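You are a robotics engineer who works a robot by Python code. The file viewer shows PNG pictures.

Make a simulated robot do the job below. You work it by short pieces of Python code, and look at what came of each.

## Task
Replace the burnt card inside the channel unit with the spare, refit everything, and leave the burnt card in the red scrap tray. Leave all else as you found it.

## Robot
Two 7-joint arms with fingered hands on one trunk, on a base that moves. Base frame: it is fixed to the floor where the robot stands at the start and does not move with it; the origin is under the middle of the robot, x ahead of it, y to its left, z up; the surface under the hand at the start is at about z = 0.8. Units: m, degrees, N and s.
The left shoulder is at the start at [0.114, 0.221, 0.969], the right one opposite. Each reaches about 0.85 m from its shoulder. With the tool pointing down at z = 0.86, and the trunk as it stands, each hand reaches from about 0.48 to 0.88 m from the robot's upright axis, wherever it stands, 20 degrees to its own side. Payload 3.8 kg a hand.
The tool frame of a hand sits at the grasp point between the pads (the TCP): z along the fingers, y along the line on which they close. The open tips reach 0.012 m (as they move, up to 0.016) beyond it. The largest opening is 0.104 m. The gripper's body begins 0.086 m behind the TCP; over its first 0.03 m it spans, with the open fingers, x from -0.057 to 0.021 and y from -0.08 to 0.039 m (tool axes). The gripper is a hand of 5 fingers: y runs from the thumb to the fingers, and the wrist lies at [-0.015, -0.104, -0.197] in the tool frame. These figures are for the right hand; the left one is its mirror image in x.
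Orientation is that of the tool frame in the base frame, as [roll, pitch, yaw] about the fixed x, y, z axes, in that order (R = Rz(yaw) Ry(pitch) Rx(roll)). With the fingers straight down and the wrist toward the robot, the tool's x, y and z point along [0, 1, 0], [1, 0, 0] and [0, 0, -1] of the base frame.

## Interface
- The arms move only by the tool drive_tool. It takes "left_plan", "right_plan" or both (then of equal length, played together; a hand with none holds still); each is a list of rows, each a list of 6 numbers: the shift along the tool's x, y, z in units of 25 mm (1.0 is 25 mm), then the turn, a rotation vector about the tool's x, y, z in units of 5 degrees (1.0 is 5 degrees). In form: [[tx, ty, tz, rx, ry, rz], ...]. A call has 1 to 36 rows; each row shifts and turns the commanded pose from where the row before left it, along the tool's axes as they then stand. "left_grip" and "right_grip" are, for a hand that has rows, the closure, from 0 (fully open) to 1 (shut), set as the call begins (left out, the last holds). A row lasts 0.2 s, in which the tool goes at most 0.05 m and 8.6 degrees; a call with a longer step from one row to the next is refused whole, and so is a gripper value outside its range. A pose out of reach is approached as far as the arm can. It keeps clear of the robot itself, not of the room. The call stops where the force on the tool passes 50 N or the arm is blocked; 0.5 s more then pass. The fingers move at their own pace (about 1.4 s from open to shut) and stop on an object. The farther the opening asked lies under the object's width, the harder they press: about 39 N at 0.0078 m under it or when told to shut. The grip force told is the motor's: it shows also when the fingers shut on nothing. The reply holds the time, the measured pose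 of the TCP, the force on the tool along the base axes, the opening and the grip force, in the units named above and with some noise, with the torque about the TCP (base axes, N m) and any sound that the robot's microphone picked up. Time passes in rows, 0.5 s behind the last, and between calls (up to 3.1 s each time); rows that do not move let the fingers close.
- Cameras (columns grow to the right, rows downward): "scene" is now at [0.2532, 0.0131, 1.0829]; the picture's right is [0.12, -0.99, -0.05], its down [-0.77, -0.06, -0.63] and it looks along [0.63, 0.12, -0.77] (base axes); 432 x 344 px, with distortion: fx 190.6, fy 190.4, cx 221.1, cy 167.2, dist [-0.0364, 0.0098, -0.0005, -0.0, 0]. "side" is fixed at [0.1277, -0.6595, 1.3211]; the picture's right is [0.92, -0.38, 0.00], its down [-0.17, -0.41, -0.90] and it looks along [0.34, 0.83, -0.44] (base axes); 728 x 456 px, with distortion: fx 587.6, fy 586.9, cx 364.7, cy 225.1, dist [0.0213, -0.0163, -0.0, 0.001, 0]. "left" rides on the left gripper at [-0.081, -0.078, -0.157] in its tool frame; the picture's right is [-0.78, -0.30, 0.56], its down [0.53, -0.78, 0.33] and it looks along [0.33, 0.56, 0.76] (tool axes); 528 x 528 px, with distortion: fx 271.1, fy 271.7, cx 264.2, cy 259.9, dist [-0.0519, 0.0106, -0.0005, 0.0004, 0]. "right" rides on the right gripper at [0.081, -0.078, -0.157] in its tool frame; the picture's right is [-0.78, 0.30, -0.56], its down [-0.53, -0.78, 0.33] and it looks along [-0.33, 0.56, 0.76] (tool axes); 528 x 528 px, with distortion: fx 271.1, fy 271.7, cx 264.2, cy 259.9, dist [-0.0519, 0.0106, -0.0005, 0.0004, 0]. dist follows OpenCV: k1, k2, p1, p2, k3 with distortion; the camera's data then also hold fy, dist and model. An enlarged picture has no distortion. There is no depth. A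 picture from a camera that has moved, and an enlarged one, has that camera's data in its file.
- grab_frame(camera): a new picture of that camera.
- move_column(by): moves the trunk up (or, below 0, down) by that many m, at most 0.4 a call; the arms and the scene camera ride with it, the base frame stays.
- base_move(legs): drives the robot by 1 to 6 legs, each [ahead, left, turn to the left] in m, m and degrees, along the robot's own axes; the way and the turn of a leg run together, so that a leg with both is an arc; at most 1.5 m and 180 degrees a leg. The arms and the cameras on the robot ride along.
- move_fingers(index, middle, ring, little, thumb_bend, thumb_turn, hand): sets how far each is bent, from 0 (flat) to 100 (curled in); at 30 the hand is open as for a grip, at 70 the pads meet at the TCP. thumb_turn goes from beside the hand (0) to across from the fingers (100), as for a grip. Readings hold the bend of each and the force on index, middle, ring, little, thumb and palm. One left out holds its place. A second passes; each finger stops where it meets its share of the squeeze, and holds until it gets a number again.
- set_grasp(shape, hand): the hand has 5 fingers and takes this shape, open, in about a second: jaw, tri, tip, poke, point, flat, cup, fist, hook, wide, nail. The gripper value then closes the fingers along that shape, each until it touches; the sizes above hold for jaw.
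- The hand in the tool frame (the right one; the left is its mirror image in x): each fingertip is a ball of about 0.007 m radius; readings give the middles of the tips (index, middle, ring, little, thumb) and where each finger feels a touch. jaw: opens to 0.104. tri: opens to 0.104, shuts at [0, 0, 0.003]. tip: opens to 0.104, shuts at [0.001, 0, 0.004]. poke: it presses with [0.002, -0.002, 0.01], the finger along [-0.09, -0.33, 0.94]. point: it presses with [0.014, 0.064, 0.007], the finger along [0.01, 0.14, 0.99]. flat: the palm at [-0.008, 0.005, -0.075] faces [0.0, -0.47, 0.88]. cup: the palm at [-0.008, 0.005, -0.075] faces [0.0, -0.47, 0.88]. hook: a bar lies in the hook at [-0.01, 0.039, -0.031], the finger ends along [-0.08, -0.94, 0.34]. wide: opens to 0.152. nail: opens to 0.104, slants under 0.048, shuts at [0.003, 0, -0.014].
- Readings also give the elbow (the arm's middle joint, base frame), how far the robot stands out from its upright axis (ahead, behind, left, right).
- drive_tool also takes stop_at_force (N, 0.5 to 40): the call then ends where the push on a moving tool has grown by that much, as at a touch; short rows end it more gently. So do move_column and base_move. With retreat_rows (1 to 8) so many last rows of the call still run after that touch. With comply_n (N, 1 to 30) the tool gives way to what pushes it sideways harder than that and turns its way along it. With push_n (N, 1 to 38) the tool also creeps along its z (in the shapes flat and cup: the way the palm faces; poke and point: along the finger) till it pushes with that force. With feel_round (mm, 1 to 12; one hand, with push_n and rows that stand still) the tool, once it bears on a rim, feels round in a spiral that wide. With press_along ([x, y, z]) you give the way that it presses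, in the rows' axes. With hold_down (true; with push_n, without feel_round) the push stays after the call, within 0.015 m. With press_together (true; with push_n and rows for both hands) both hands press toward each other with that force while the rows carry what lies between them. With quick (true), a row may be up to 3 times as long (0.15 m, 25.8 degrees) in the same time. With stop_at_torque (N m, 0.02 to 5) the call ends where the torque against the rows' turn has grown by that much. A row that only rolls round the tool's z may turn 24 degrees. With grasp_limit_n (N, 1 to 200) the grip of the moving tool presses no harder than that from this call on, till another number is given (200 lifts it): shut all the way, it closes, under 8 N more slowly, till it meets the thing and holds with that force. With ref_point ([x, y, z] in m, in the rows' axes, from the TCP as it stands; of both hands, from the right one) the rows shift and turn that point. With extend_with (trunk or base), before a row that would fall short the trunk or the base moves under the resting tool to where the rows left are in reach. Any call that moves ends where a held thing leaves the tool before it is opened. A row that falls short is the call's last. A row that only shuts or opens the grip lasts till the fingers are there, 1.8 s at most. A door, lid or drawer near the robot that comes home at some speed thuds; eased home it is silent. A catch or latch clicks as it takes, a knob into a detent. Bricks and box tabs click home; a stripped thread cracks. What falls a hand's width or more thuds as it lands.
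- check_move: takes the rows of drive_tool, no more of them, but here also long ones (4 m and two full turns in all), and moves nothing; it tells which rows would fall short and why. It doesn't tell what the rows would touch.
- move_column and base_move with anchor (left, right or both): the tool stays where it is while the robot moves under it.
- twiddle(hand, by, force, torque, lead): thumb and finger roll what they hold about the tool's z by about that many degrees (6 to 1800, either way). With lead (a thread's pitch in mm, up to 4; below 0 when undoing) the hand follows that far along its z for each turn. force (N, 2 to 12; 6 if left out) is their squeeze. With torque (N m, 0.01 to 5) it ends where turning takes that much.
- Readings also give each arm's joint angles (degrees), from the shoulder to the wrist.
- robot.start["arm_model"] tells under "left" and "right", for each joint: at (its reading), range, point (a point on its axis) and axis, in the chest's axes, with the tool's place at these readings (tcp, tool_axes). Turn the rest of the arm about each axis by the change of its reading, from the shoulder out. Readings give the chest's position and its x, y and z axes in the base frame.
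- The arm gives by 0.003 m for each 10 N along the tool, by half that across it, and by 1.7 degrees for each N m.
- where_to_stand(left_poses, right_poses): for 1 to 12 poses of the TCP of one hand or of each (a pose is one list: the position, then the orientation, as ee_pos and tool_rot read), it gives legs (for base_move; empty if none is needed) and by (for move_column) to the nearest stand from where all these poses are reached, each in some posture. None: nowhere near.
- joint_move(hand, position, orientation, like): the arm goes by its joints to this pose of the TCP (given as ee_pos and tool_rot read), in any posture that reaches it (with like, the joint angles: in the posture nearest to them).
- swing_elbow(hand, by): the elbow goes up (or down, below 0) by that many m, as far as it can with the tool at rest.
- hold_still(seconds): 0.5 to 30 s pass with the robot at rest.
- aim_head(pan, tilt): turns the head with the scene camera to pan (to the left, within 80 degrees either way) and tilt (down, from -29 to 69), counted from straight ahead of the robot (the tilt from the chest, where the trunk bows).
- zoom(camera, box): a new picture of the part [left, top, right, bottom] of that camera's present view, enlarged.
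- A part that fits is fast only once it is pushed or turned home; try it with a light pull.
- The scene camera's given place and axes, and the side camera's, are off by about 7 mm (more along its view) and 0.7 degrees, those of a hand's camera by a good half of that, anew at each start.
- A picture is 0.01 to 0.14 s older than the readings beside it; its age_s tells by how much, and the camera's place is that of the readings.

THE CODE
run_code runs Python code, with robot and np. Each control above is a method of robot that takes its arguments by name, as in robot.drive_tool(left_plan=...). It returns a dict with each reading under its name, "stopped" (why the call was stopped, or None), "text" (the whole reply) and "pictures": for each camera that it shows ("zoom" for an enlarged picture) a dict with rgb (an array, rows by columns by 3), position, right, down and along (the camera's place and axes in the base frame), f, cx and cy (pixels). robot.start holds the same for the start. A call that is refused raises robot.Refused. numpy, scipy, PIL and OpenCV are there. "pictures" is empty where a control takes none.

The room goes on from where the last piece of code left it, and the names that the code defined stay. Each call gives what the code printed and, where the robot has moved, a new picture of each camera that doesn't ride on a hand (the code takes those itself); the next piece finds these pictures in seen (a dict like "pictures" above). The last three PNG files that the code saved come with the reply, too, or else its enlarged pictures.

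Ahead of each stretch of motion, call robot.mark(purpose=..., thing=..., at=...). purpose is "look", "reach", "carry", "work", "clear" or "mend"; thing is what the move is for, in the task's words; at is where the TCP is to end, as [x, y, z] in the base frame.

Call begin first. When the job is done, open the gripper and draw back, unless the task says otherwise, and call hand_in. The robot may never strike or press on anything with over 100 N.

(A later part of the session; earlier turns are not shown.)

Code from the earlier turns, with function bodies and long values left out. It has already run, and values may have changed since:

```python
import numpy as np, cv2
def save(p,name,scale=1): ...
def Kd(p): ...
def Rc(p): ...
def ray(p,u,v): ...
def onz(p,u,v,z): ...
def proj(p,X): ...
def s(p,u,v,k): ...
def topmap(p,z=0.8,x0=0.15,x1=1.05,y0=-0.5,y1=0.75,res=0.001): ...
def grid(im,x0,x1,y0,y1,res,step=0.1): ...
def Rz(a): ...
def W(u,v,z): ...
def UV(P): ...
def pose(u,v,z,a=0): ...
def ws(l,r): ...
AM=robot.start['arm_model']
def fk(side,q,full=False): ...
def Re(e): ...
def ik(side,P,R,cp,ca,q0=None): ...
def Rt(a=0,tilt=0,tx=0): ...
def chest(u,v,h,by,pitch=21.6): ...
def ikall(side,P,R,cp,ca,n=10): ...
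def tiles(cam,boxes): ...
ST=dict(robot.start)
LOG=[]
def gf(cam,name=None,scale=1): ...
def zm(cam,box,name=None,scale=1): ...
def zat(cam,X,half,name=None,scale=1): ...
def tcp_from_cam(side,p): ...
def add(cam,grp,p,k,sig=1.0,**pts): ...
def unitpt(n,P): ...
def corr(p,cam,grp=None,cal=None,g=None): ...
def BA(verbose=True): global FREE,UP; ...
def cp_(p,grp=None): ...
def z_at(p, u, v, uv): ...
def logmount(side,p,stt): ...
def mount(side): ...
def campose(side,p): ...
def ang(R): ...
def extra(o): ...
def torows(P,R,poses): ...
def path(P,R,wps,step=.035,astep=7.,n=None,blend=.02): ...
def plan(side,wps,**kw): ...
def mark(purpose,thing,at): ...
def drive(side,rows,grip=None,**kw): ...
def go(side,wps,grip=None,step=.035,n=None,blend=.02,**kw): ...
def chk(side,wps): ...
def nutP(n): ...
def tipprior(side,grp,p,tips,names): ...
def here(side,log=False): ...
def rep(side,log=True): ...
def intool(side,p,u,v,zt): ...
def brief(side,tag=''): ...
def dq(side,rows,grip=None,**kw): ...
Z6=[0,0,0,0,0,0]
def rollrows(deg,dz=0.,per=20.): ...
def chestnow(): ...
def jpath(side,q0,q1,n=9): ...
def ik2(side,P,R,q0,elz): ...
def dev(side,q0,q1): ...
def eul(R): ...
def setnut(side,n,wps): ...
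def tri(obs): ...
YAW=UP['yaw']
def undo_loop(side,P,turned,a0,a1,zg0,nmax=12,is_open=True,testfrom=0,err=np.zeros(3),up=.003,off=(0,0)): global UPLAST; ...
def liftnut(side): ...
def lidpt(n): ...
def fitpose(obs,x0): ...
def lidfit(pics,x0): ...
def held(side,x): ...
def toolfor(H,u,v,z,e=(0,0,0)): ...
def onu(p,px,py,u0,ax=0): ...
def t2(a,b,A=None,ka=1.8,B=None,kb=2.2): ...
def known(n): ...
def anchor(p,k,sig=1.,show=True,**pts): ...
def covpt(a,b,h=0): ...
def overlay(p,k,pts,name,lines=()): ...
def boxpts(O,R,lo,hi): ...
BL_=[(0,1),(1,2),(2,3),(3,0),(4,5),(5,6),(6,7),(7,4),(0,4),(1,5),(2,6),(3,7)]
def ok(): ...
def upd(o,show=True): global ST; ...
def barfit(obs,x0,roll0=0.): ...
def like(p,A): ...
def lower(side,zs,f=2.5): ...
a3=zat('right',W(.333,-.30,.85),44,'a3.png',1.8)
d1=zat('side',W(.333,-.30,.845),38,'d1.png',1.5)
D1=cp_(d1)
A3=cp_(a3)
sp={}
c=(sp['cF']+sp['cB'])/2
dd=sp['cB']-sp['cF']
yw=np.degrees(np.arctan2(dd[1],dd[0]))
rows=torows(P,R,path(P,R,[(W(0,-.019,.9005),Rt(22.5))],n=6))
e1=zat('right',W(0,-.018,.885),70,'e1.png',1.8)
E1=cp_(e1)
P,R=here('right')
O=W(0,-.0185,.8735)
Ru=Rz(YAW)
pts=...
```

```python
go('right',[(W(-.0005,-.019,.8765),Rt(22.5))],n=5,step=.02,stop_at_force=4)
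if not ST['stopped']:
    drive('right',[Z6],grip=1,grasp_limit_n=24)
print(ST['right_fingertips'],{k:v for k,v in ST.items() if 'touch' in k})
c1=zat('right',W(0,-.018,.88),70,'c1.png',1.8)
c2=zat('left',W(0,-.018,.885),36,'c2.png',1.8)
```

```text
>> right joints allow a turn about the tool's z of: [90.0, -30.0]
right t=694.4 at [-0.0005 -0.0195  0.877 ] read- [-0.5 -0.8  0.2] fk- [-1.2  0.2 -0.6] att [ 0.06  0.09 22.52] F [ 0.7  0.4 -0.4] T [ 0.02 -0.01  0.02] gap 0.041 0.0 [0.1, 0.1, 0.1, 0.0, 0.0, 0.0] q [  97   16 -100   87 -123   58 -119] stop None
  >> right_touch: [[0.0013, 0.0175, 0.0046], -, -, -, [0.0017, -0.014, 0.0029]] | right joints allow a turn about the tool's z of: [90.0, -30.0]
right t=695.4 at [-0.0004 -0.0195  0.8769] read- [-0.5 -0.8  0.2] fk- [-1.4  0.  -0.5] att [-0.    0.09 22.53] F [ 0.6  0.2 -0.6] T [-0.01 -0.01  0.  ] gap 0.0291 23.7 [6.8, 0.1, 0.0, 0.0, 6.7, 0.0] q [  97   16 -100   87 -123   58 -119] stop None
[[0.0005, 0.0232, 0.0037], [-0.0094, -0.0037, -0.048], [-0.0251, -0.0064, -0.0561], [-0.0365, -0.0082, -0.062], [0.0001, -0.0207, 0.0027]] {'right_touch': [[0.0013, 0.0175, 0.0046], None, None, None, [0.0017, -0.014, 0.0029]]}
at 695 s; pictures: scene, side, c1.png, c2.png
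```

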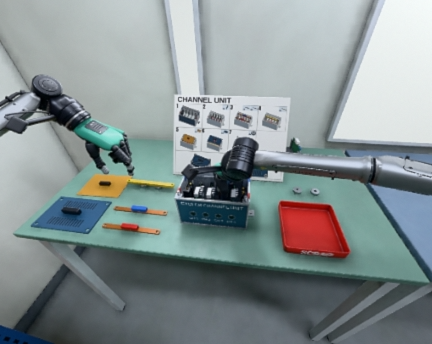

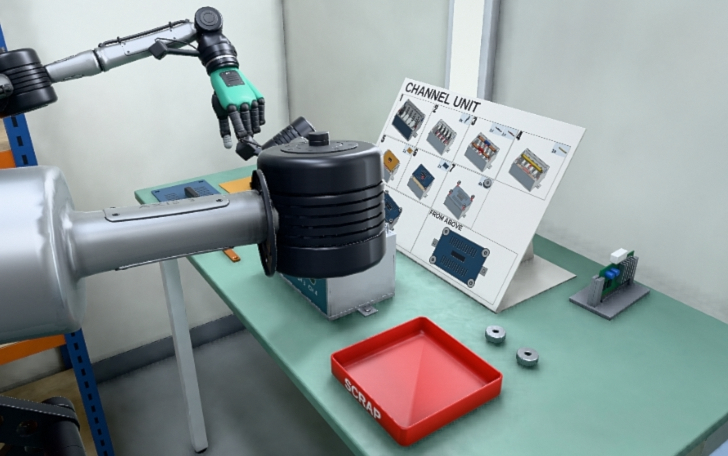

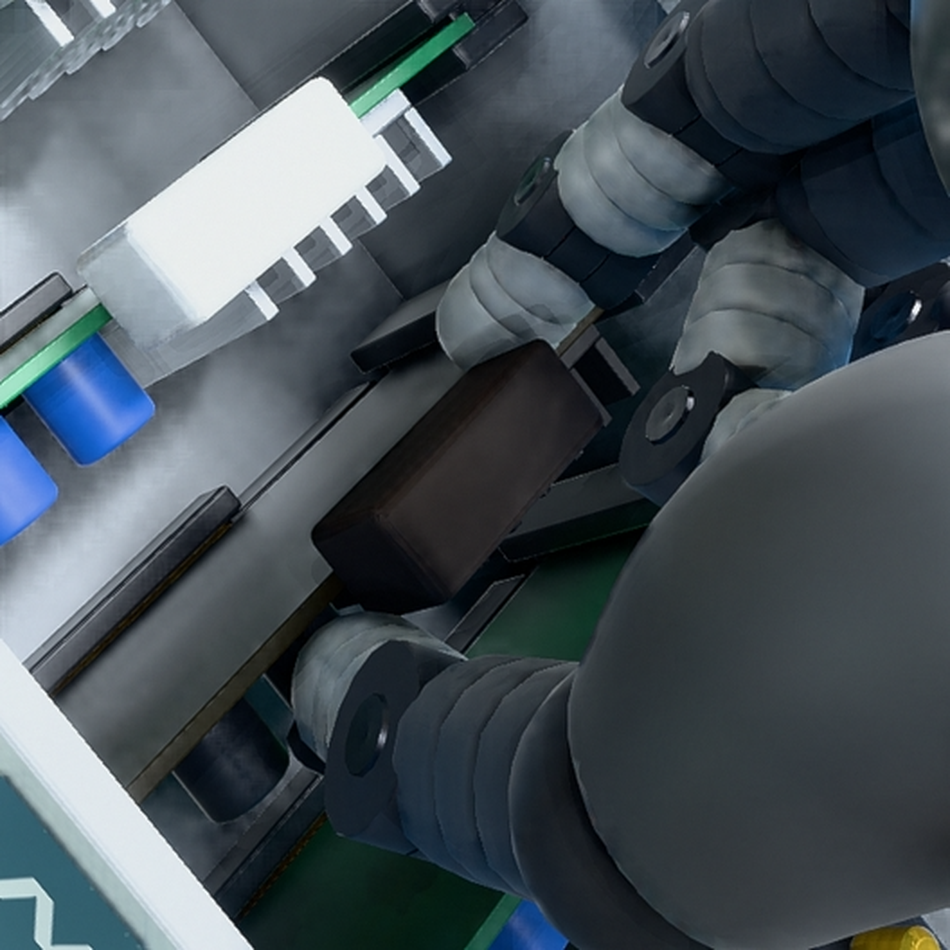

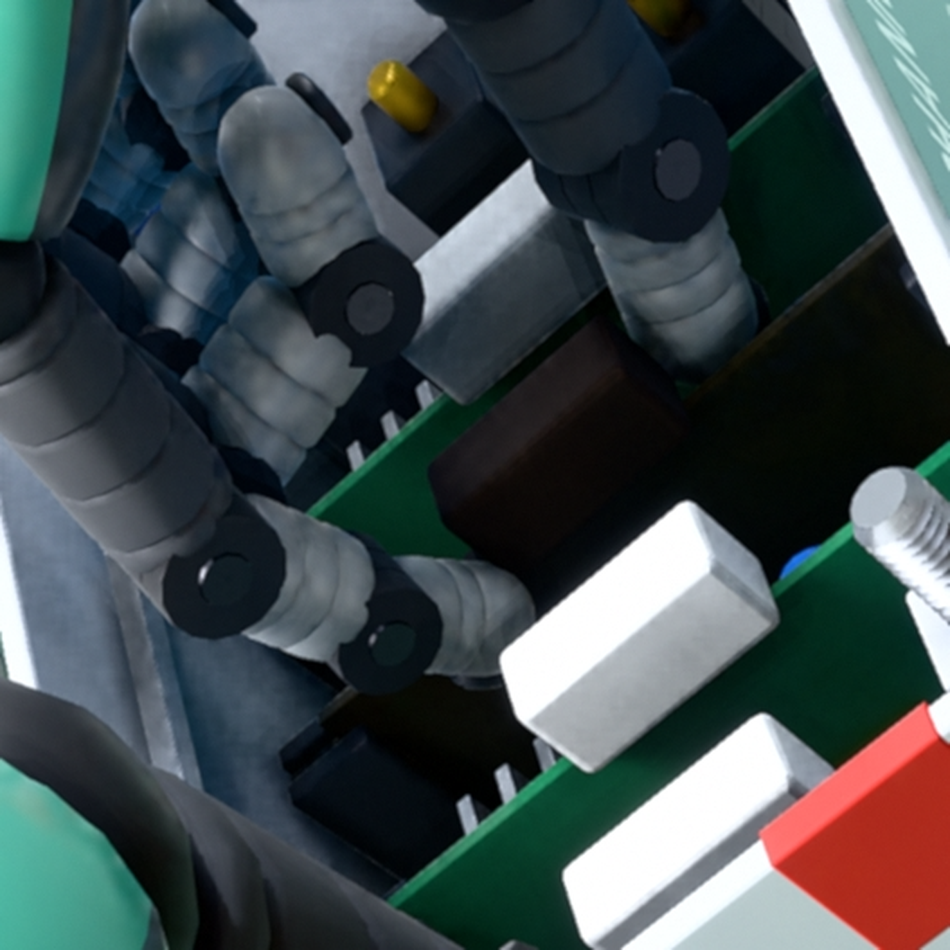

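```python
mark('work','burnt card',W(0,-.0195,.89))
P,R=here('right')
dq('right',torows(P,R,[(P+[0,0,z],R) for z in [.001,.002,.003,.004]]),grip=1,grasp_limit_n=30,stop_at_force=22)
rep('right');print(ST['right_fingertips'],{k:v for k,v in ST.items() if 'touch' in k})
c1=zat('right',W(0,-.018,.88),70,'c1.png',1.8)
```

```text
right t=696.7 at [ 0.0031 -0.0196  0.8785] read- [-0.3  0.  -0.1] fk- [-0.9  1.2  0.3] att [ 0.18 -0.1  22.59] F [ 8.7  2.6 -6.2] T [ 0.15 -0.02  0.1 ] gap 0.0162 29.9 [33.2, 0.1, 0.0, 0.0, 16.5, 0.0] q [  97   16 -100   87 -123   58 -119] stop None
[[0.0014, 0.0166, 0.0024], [-0.0092, -0.0027, -0.058], [-0.0251, -0.0059, -0.065], [-0.0368, -0.0067, -0.0707], [-0.008, -0.0037, -0.002]] {'right_touch': [[0.0002, 0.0138, 0.0052], None, None, None, [-0.0039, -0.0021, -0.0022]]}
at 697 s; pictures: scene, side, c1.png
```

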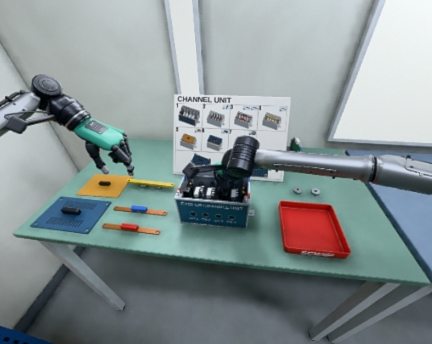

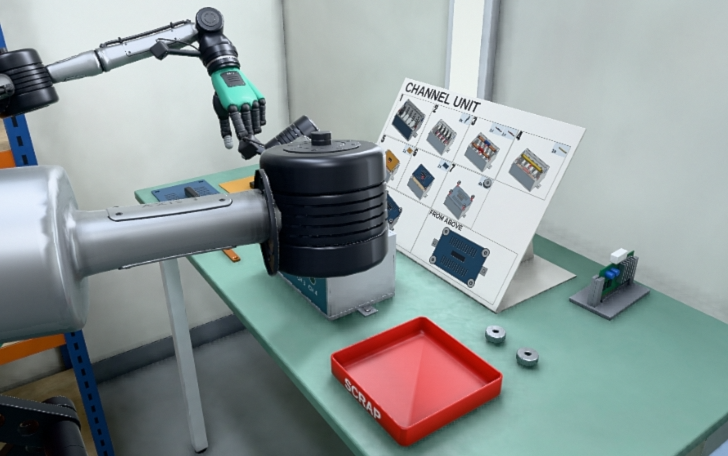

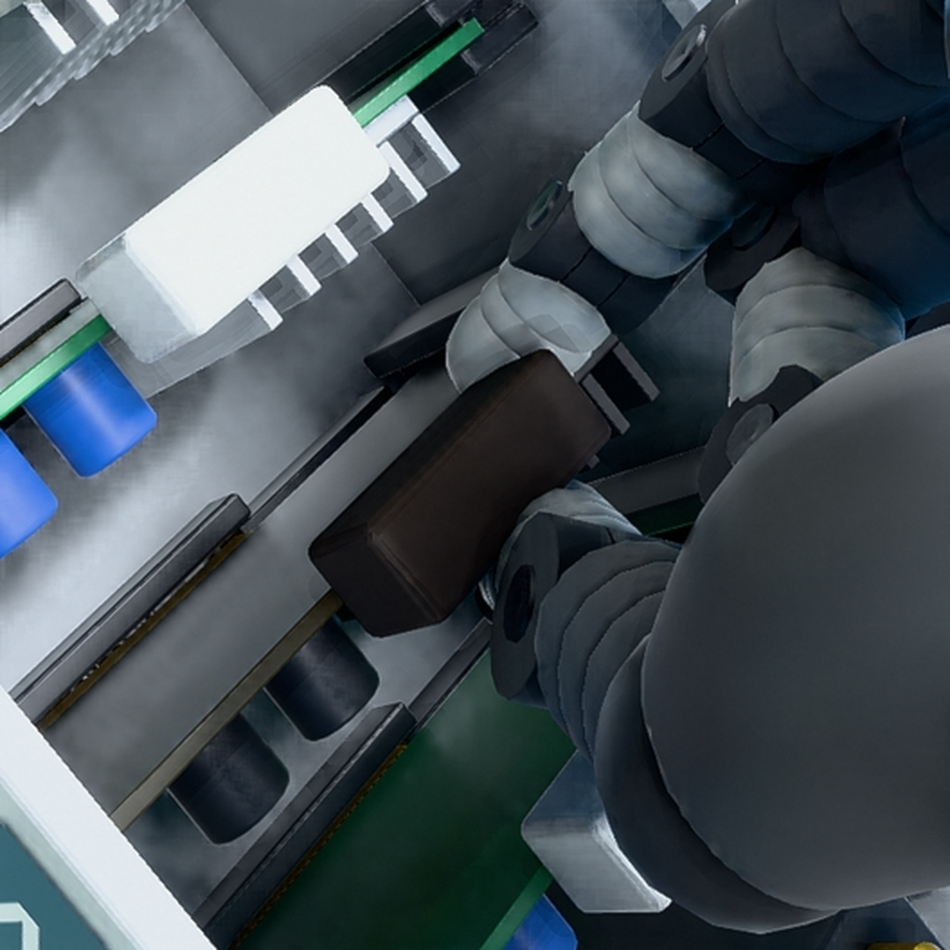

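```python
dq('right',[[0,0,-.04,0,0,0]]*4,stop_at_force=18)
rep('right');print(ST['right_fingertips'],{k:v for k,v in ST.items() if 'touch' in k})
c1=zat('right',W(0,-.018,.88),70,'c1.png',1.8)
c2=zat('left',W(0,-.018,.885),36,'c2.png',1.8)
```

```text
right t=697.7 at [ 0.0034 -0.0193  0.8797] read- [ 0.1 -0.4  1.1] fk- [-1.1  0.4 -0.3] att [ 0.18  0.06 22.58] F [ 9.1  3.1 -9.4] T [0.14 0.01 0.02] gap 0.0134 30.1 [32.1, 0.1, 0.0, 0.1, 16.6, 0.0] q [  97   16 -100   87 -123   58 -119] stop None
[[0.0008, 0.0172, 0.0042], [-0.0092, -0.0027, -0.058], [-0.0254, -0.0037, -0.0668], [-0.0368, -0.0067, -0.0707], [-0.009, -0.0019, -0.0018]] {'right_touch': [[0.0011, 0.0143, 0.005], None, None, None, [-0.0044, -0.0002, -0.0014]]}
at 698 s; pictures: scene, side, c1.png, c2.png
```

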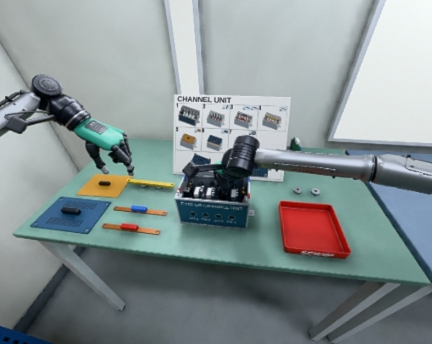

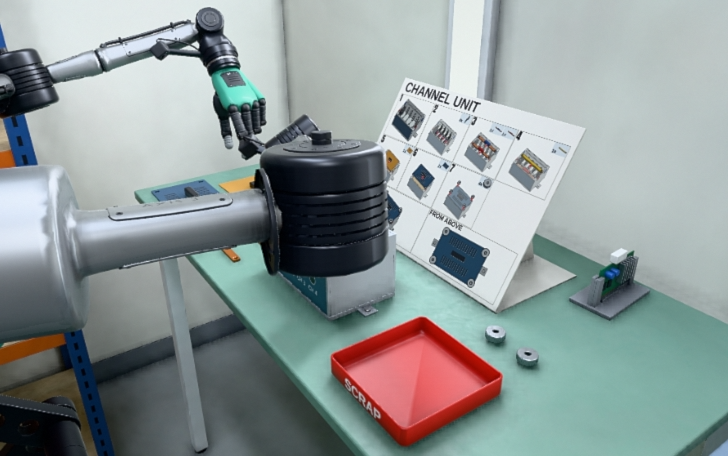

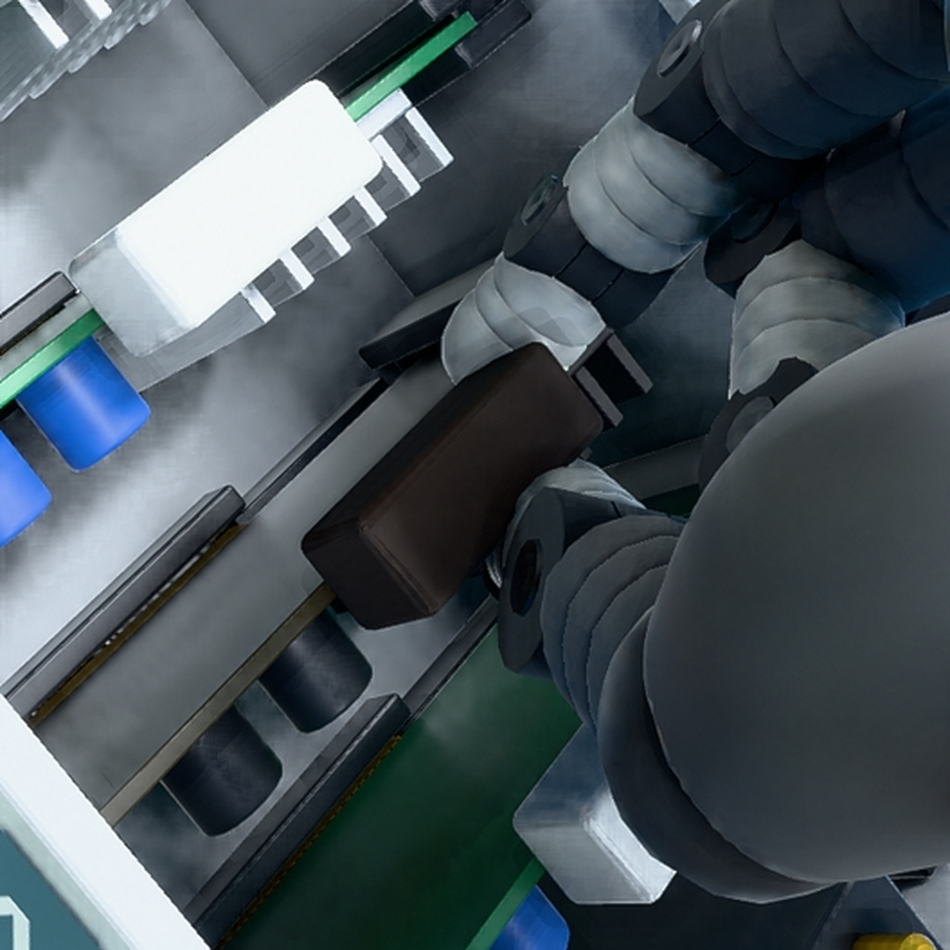

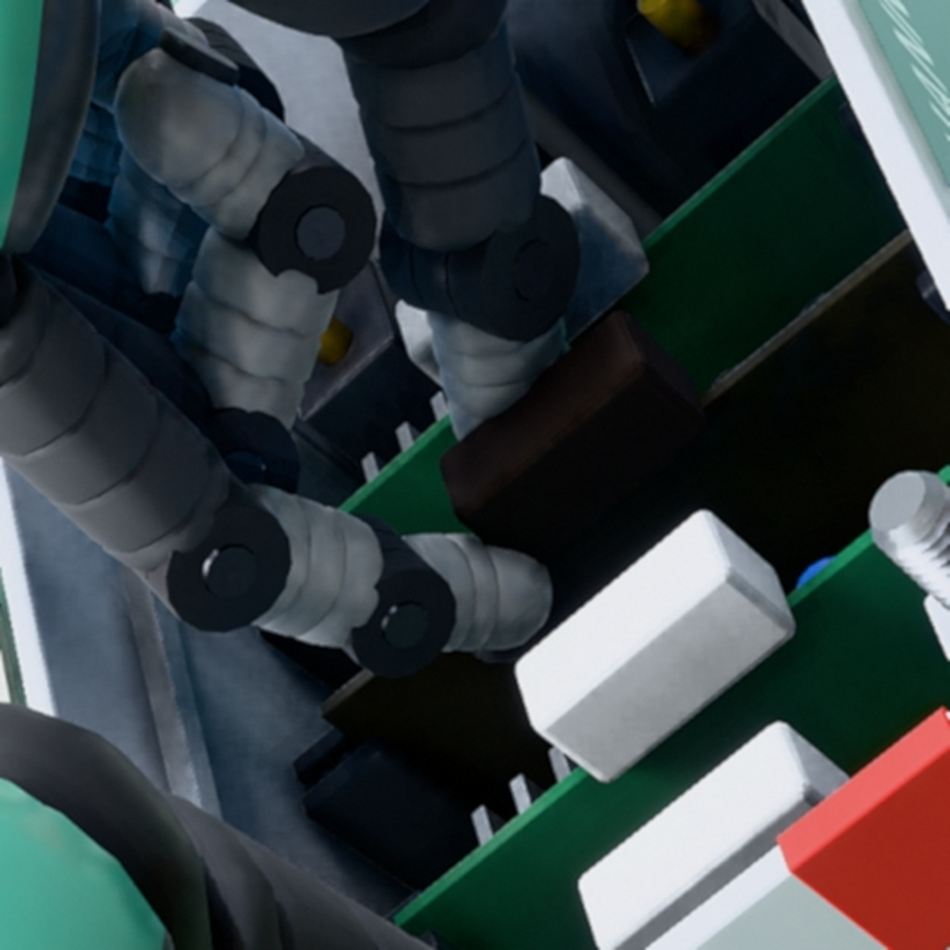

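```python
dq('right',[[0,0,-.06,0,0,0]]*4,stop_at_force=14)
rep('right');print(ST['right_fingertips'],{k:v for k,v in ST.items() if 'touch' in k})
c1=zat('right',W(0,-.018,.88),70,'c1.png',1.8)
c2=zat('left',W(0,-.018,.885),36,'c2.png',1.8)
```

```text
right t=698.7 at [ 0.0025 -0.02    0.8836] read- [0.1 0.1 0.1] fk- [ 0.8 -0.2 -0.1] att [ 0.13  0.17 22.58] F [  8.3   2.9 -11.8] T [0.12 0.03 0.07] gap 0.0127 29.6 [31.4, 0.0, 0.1, 0.0, 16.6, 0.1] q [  98   16  -99   87 -122   58 -120] stop None
[[0.0017, 0.0154, 0.0036], [-0.0092, -0.0027, -0.058], [-0.0254, -0.0037, -0.0668], [-0.0368, -0.0067, -0.0707], [-0.0071, -0.0012, -0.0015]] {'right_touch': [[0.0011, 0.0135, 0.0063], None, None, None, [-0.0045, 0.0005, -0.0021]]}
at 699 s; pictures: scene, side, c1.png, c2.png
```

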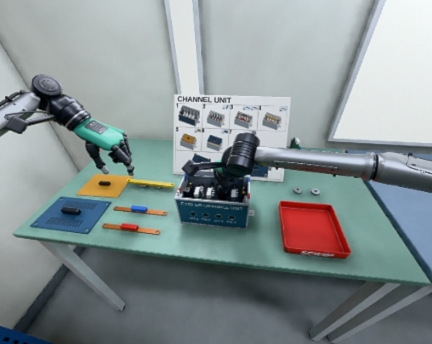

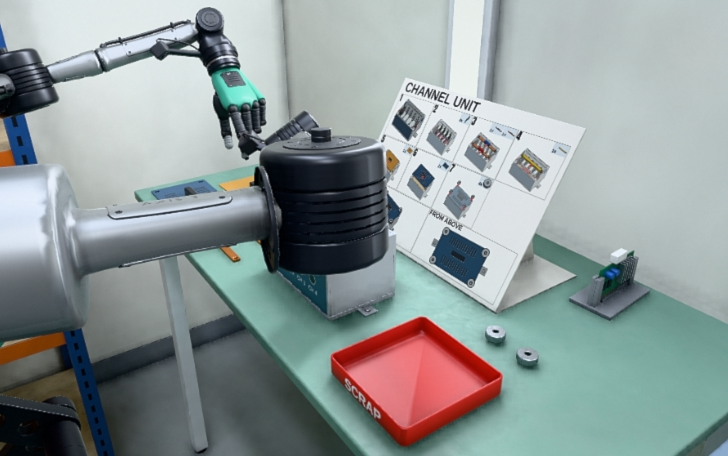

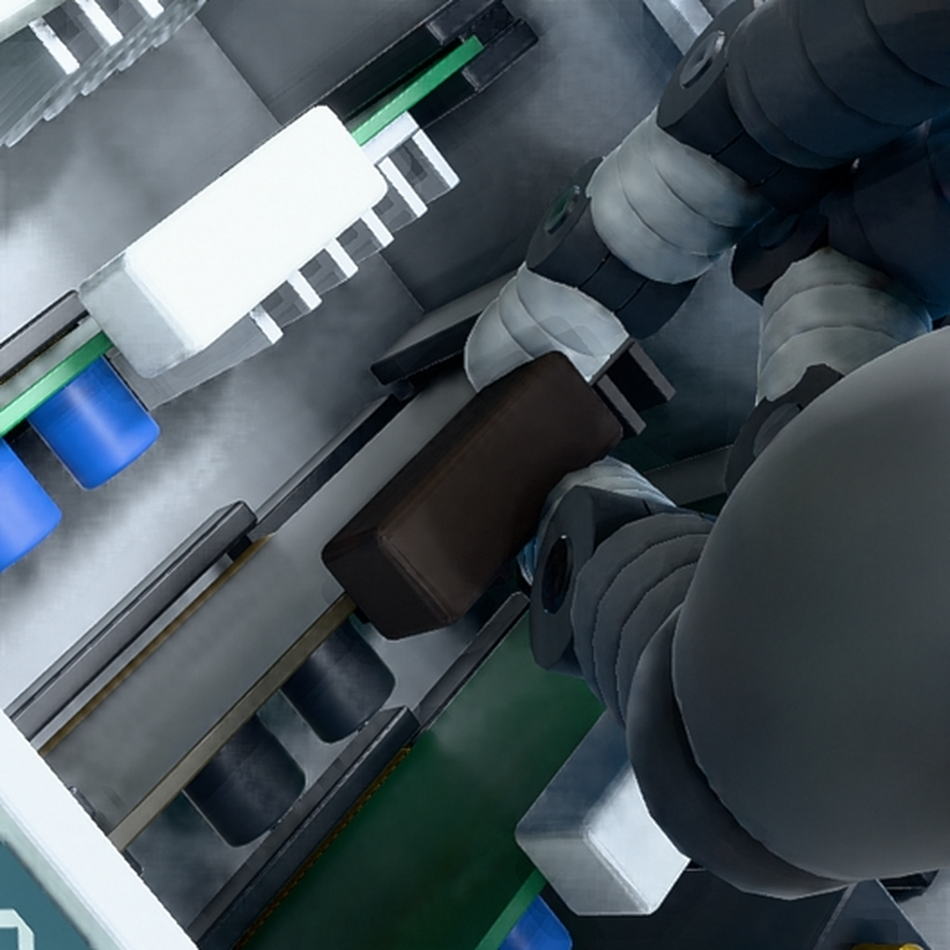

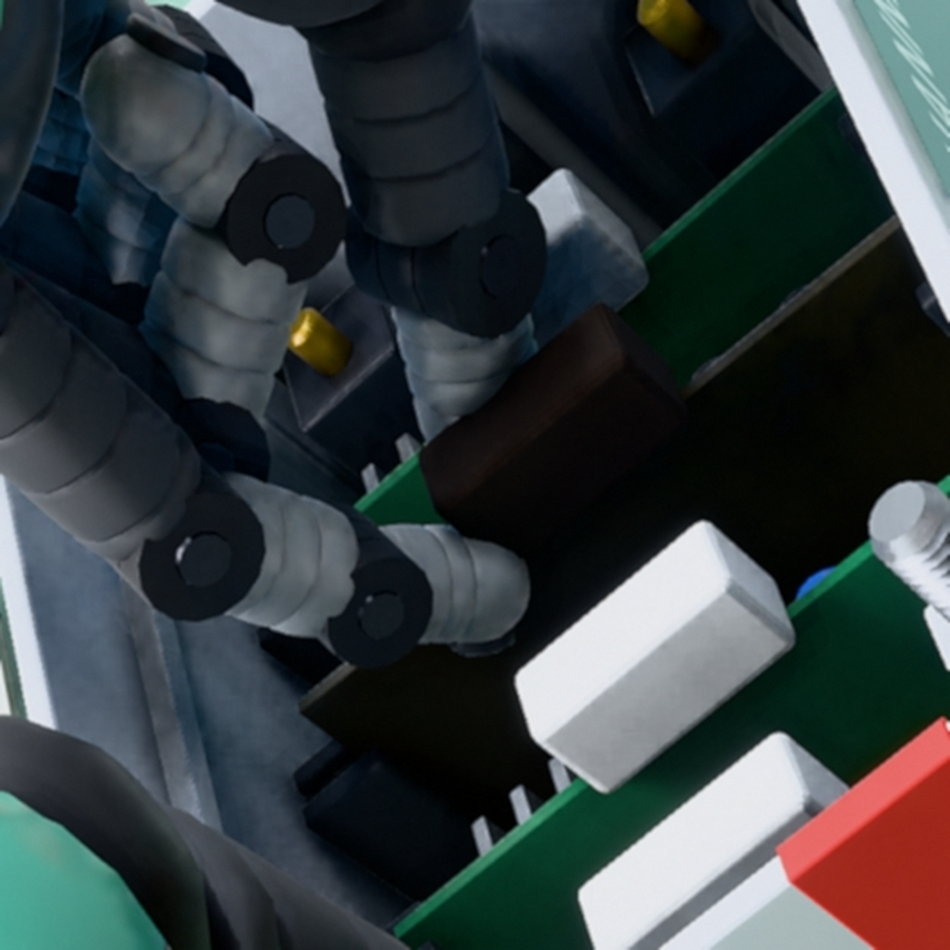

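```python
mark('mend','burnt card',W(0,-.019,.888))
drive('right',[Z6],grip=.6)
c1=zat('right',W(0,-.018,.88),70,'c1.png',1.8)
c2=zat('left',W(0,-.018,.885),36,'c2.png',1.8)
C1=cp_(c1)
O=W(0,-.0188,.8735);Ru=Rz(YAW)
pts=boxpts(O,Ru,(-.015,-.006,.001),(.015,.006,.013))+[O+Ru@[.048,0,0],O+Ru@[-.048,0,0]]
overlay(C1,1.8,pts,'c1.png',list(BL_)+[(8,9)])
```

```text
>> right joints allow a turn about the tool's z of: [90.0, -30.0]
right t=701.0 at [ 0.0036 -0.02    0.8839] read- [-0.4  0.5  0. ] fk- [-0.7  0.7  0. ] att [ 0.13 -0.19 22.68] F [0.3 0.3 0.2] T [ 0.01 -0.01 -0.03] gap 0.0435 0.0 [0.0, 0.1, 0.0, 0.0, 0.0, 0.0] q [  97   16  -99   86 -122   58 -120] stop None
at 701 s; pictures: scene, side, c2.png, c1.png
```

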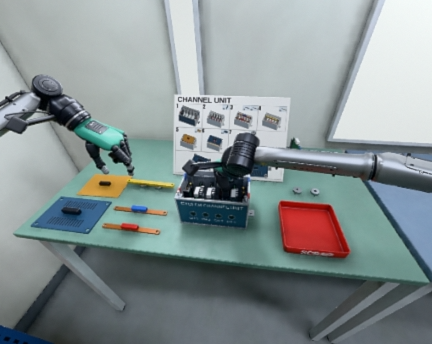

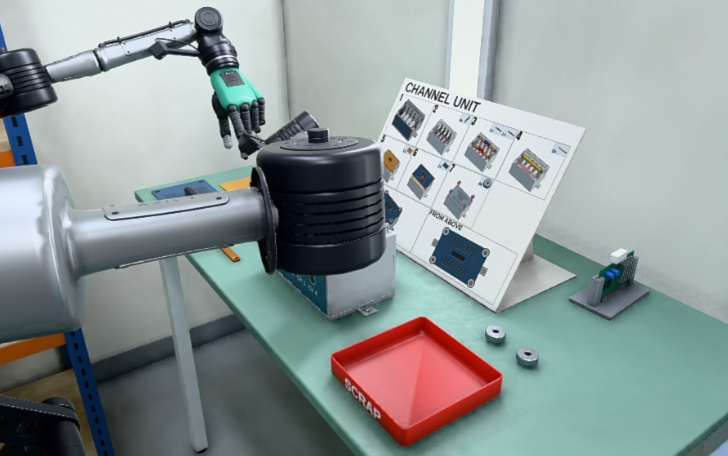

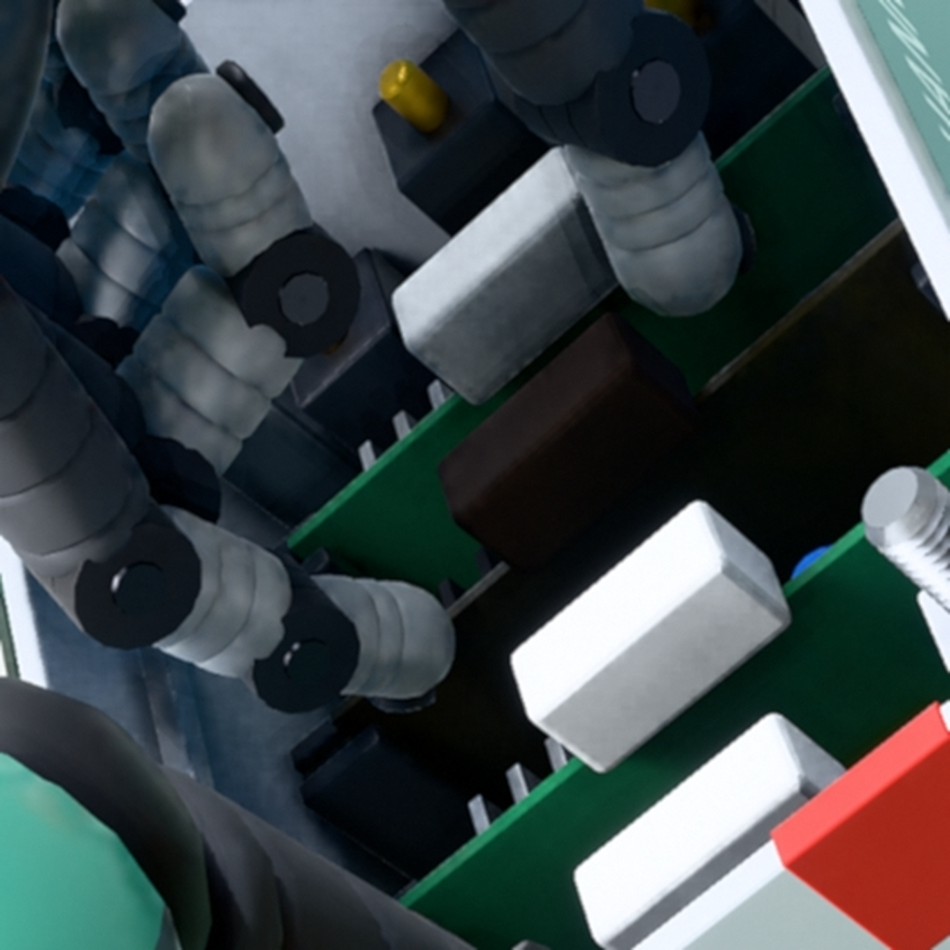

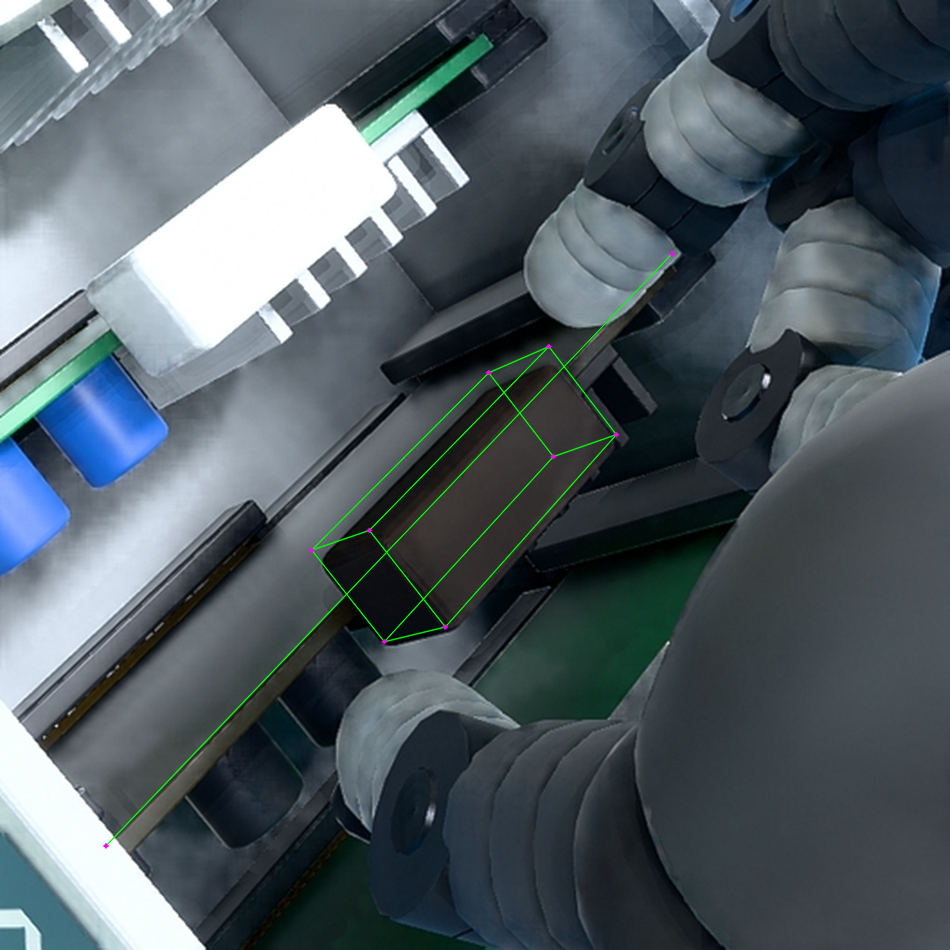

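```python
P,R=here('right')
T=np.array([intool('right',*s(c1,*px,1.8),P[2]-.8865) for px in [(449,629),(617,440),(551,364),(381,541)]])
tc=UV(P+R@T.mean(0)); print(T,tc)
mark('mend','burnt card',W(tc[0],tc[1],.8852))
Rg=Rt(0)@Re([-1,0,0])
print('ball z',[(Rg@np.array(x))[2] for x in ([0,.022,.004],[0,-.022,.003])])
go('right',[(W(.001,tc[1],.888),Rt(15)),(W(-.0003,tc[1],.8875),Rt(3)),(W(-.0003,tc[1],.8852),Rg)],n=7,blend=.004)
c1=zat('right',W(0,-.018,.88),60,'c1.png',1.8)
```

```text
[[ 0.0028 -0.0192 -0.0026]
 [-0.0086  0.008  -0.0026]
 [ 0.0019  0.0115 -0.0026]
 [ 0.0128 -0.0149 -0.0026]] [-0.0006 -0.0194  0.8865]
ball z [np.float64(-0.003615437839005326), np.float64(-0.0033834960270894146)]
  >> right joints allow a turn about the tool's z of: [70.0, -50.0]
right t=702.7 at [-0.0053 -0.0201  0.8929] read- [0.3 0.2 0.1] fk- [-0.5  0.7 -0.1] att [-0.22 -0.93 -0.2 ] F [-0.3  0.3  0.8] T [ 0.02 -0.   -0.02] gap 0.0431 0.1 [0.0, 0.1, 0.0, 0.0, 0.0, 0.0] q [  99   10 -100   86 -127   74  -95] stop None
at 703 s; pictures: scene, side, c1.png
```

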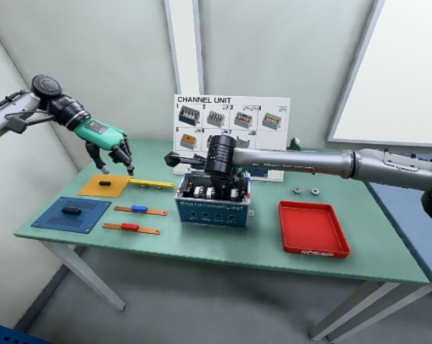

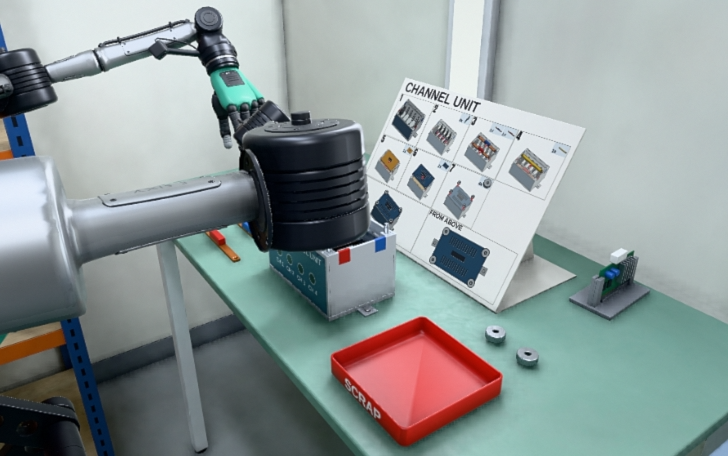

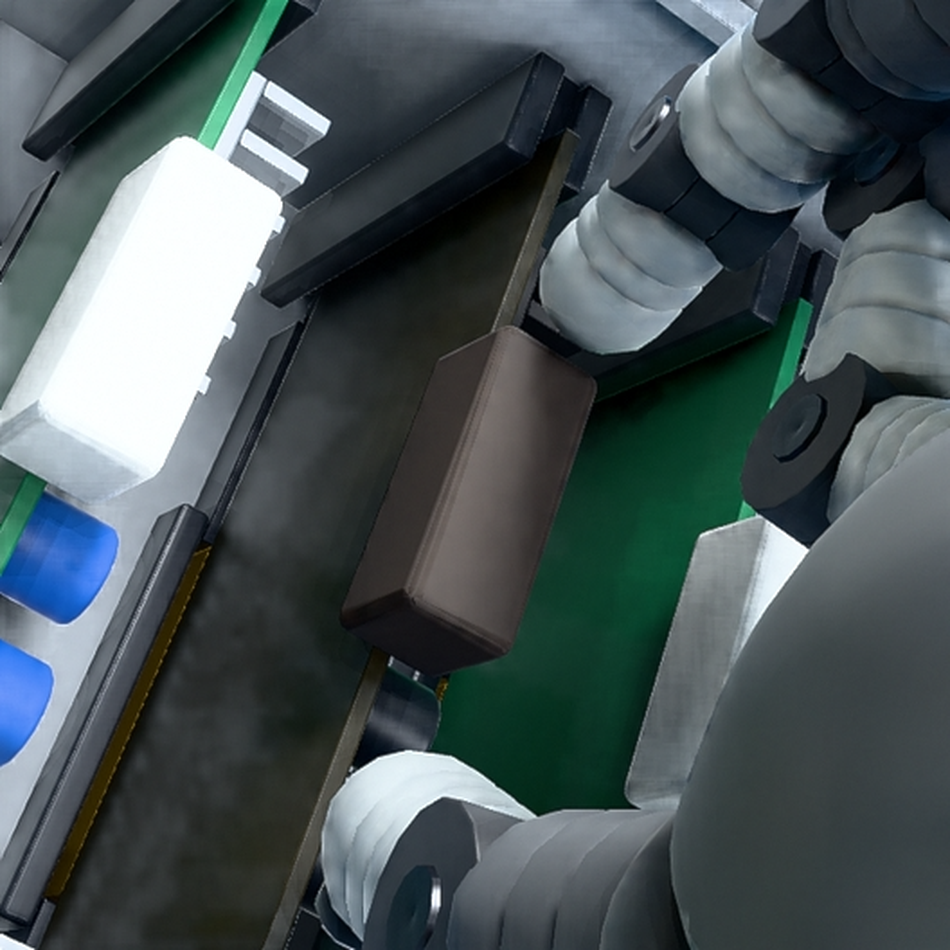

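```python
P,R=here('right')
T=np.array([intool('right',*s(c1,*px,1.8),P[2]-.8865) for px in [(509,652),(599,382),(506,323),(410,596)]])
tc=UV(P+R@T.mean(0)); print(T,tc)
go('right',[(W(tc[0]-.0003,tc[1],.8852),Rg)],n=4,stop_at_force=3.5)
P,R=here('right')
if abs(P[2]-.8852)<.0015 and abs(UV(P)[0]-tc[0])<.0015:
    drive('right',[Z6],grip=1,grasp_limit_n=14)
print(ST['right_fingertips'],{k:v for k,v in ST.items() if 'touch' in k})
c1=zat('right',W(0,-.018,.88),60,'c1.png',1.8)
c2=zat('left',W(0,-.018,.885),36,'c2.png',1.8)
```

```text
[[-0.0053 -0.0091  0.0064]
 [-0.0051  0.0194  0.0064]
 [ 0.0064  0.0193  0.0064]
 [ 0.0057 -0.0092  0.0064]] [-0.0001 -0.0197  0.8866]
  >> right joints allow a turn about the tool's z of: [70.0, -50.0]
right t=703.8 at [-0.0004 -0.02    0.884 ] read- [ 0.7 -0.4  0. ] fk- [-1.   1.9  0.7] att [ 0.23 -0.84 -0.14] F [0.8 0.4 0.2] T [ 0.03 -0.03  0.01] gap 0.0431 0.0 [0.1, 0.0, 0.1, 0.0, 0.0, 0.0] q [  98   10 -100   85 -128   73  -95] stop None
  >> right_touch: [[-0.0001, 0.014, 0.004], -, -, -, [-0.001, -0.0163, 0.0022]] | right joints allow a turn about the tool's z of: [70.0, -50.0]
right t=705.2 at [-0.0001 -0.02    0.8837] read- [ 0.6 -0.4 -0. ] fk- [-1.   1.9  0.8] att [ 0.25 -0.83 -0.2 ] F [ 0.6 -0.  -0.6] T [ 0.01 -0.01 -0.02] gap 0.0269 13.8 [11.4, 0.0, 0.0, 0.0, 10.7, 0.1] q [  98   10 -100   85 -128   73  -95] stop None
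[[0.0003, 0.0177, 0.004], [-0.0077, -0.0028, -0.05], [-0.0249, -0.0069, -0.0579], [-0.035, -0.0084, -0.0646], [0.0004, -0.0208, 0.0027]] {'right_touch': [[-0.0001, 0.014, 0.004], None, None, None, [-0.001, -0.0163, 0.0022]]}
at 705 s; pictures: scene, side, c1.png, c2.png
```

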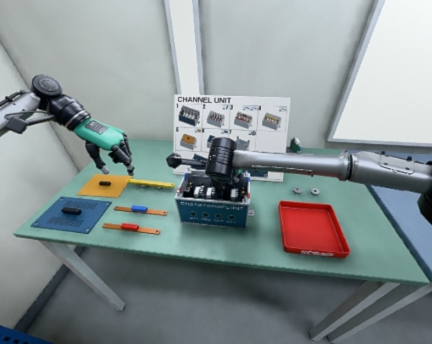

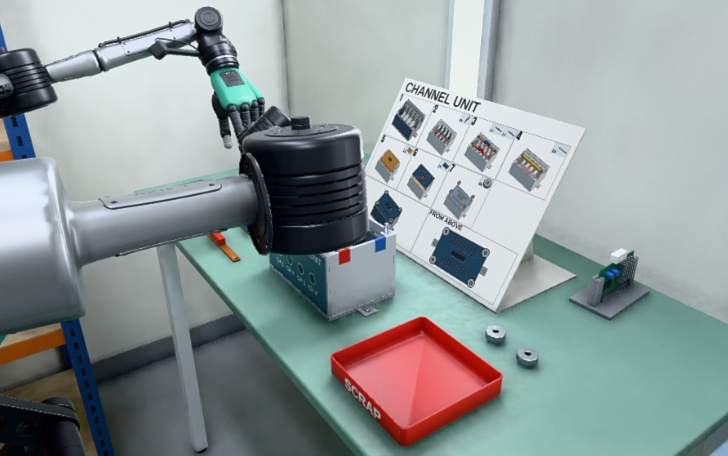

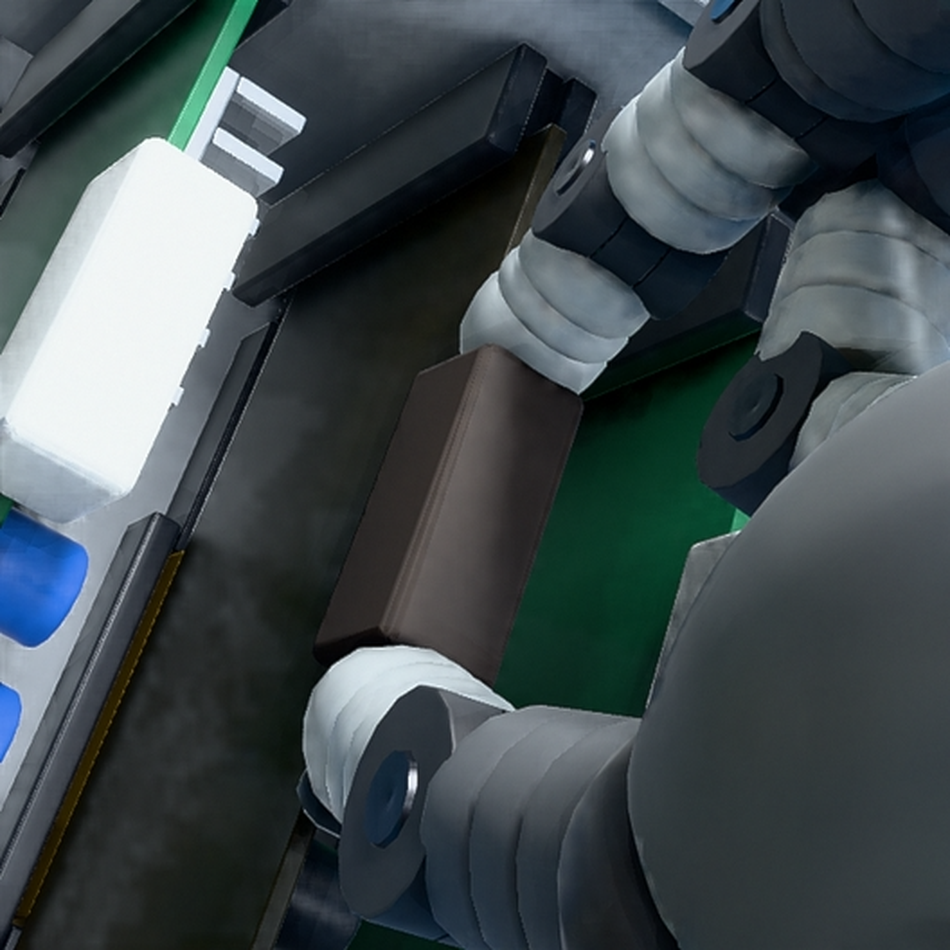

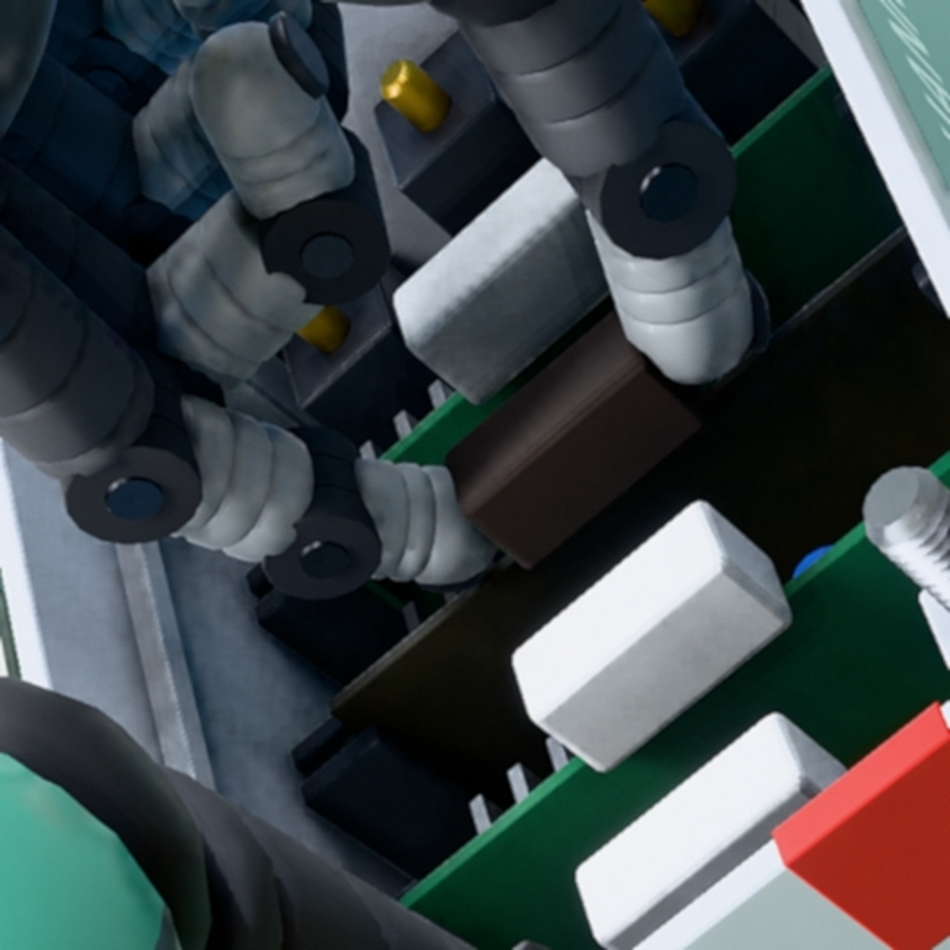

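```python
mark('carry','burnt card',W(0,-.019,1.005))
P,R=here('right')
dq('right',torows(P,R,[(P+W(0,.0008*min(1,z/.01),z)-W(0,0,0),R) for z in [.002,.005,.009,.014]]),stop_at_force=6)
P,R,F,T=brief('right'); ok()
if abs(F[2])<2.5 and ST['right_finger_gap']>.02:
    go('right',[(P+[0,0,1.005-P[2]],R)],step=.016); ok()
print(ST['right_fingertips'],{k:v for k,v in ST.items() if 'touch' in k})
P,R=here('right')
c1=zat('right',P-[0,0,.04],120,'c1.png',1.8)
c2=zat('left',P-[0,0,.04],70,'c2.png',1.8)
c3=zat('scene',P-[0,0,.06],45,'c3.png',2.2)
```

```text
t=706.4 [ 0.0013 -0.0186  0.8978] [ 0.27 -0.89 -0.11] F [-0.3  0.5 -0.3] Tz -0.03 gap 0.0251 13.2 12.7 [  99   10  -99   85 -127   74  -96] 
  >> right_touch: [[0.0009, 0.0141, 0.0044], -, -, -, [0.001, -0.0169, 0.0033]] | right joints allow a turn about the tool's z of: [70.0, -50.0]
right t=708.7 at [-0.0007 -0.0189  1.0055] read- [-0.4 -0.3 -0.1] fk- [-0.3  1.2  1.2] att [ 0.24 -0.85 -0.17] F [ 0.4  1.3 -0.7] T [-0.02 -0.02  0.01] gap 0.0251 14.2 [12.9, 0.1, 0.0, 0.0, 12.9, 0.1] q [ 108   10  -92   85 -117   81 -102] stop None
[[0.0014, 0.0178, 0.0036], [-0.0085, -0.0022, -0.0579], [-0.0261, -0.0053, -0.0656], [-0.0371, -0.0052, -0.0703], [0.0004, -0.0208, 0.0027]] {'right_touch': [[0.0009, 0.0141, 0.0044], None, None, None, [0.001, -0.0169, 0.0033]]}
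at 709 s; pictures: scene, side, c1.png, c2.png, c3.png
```

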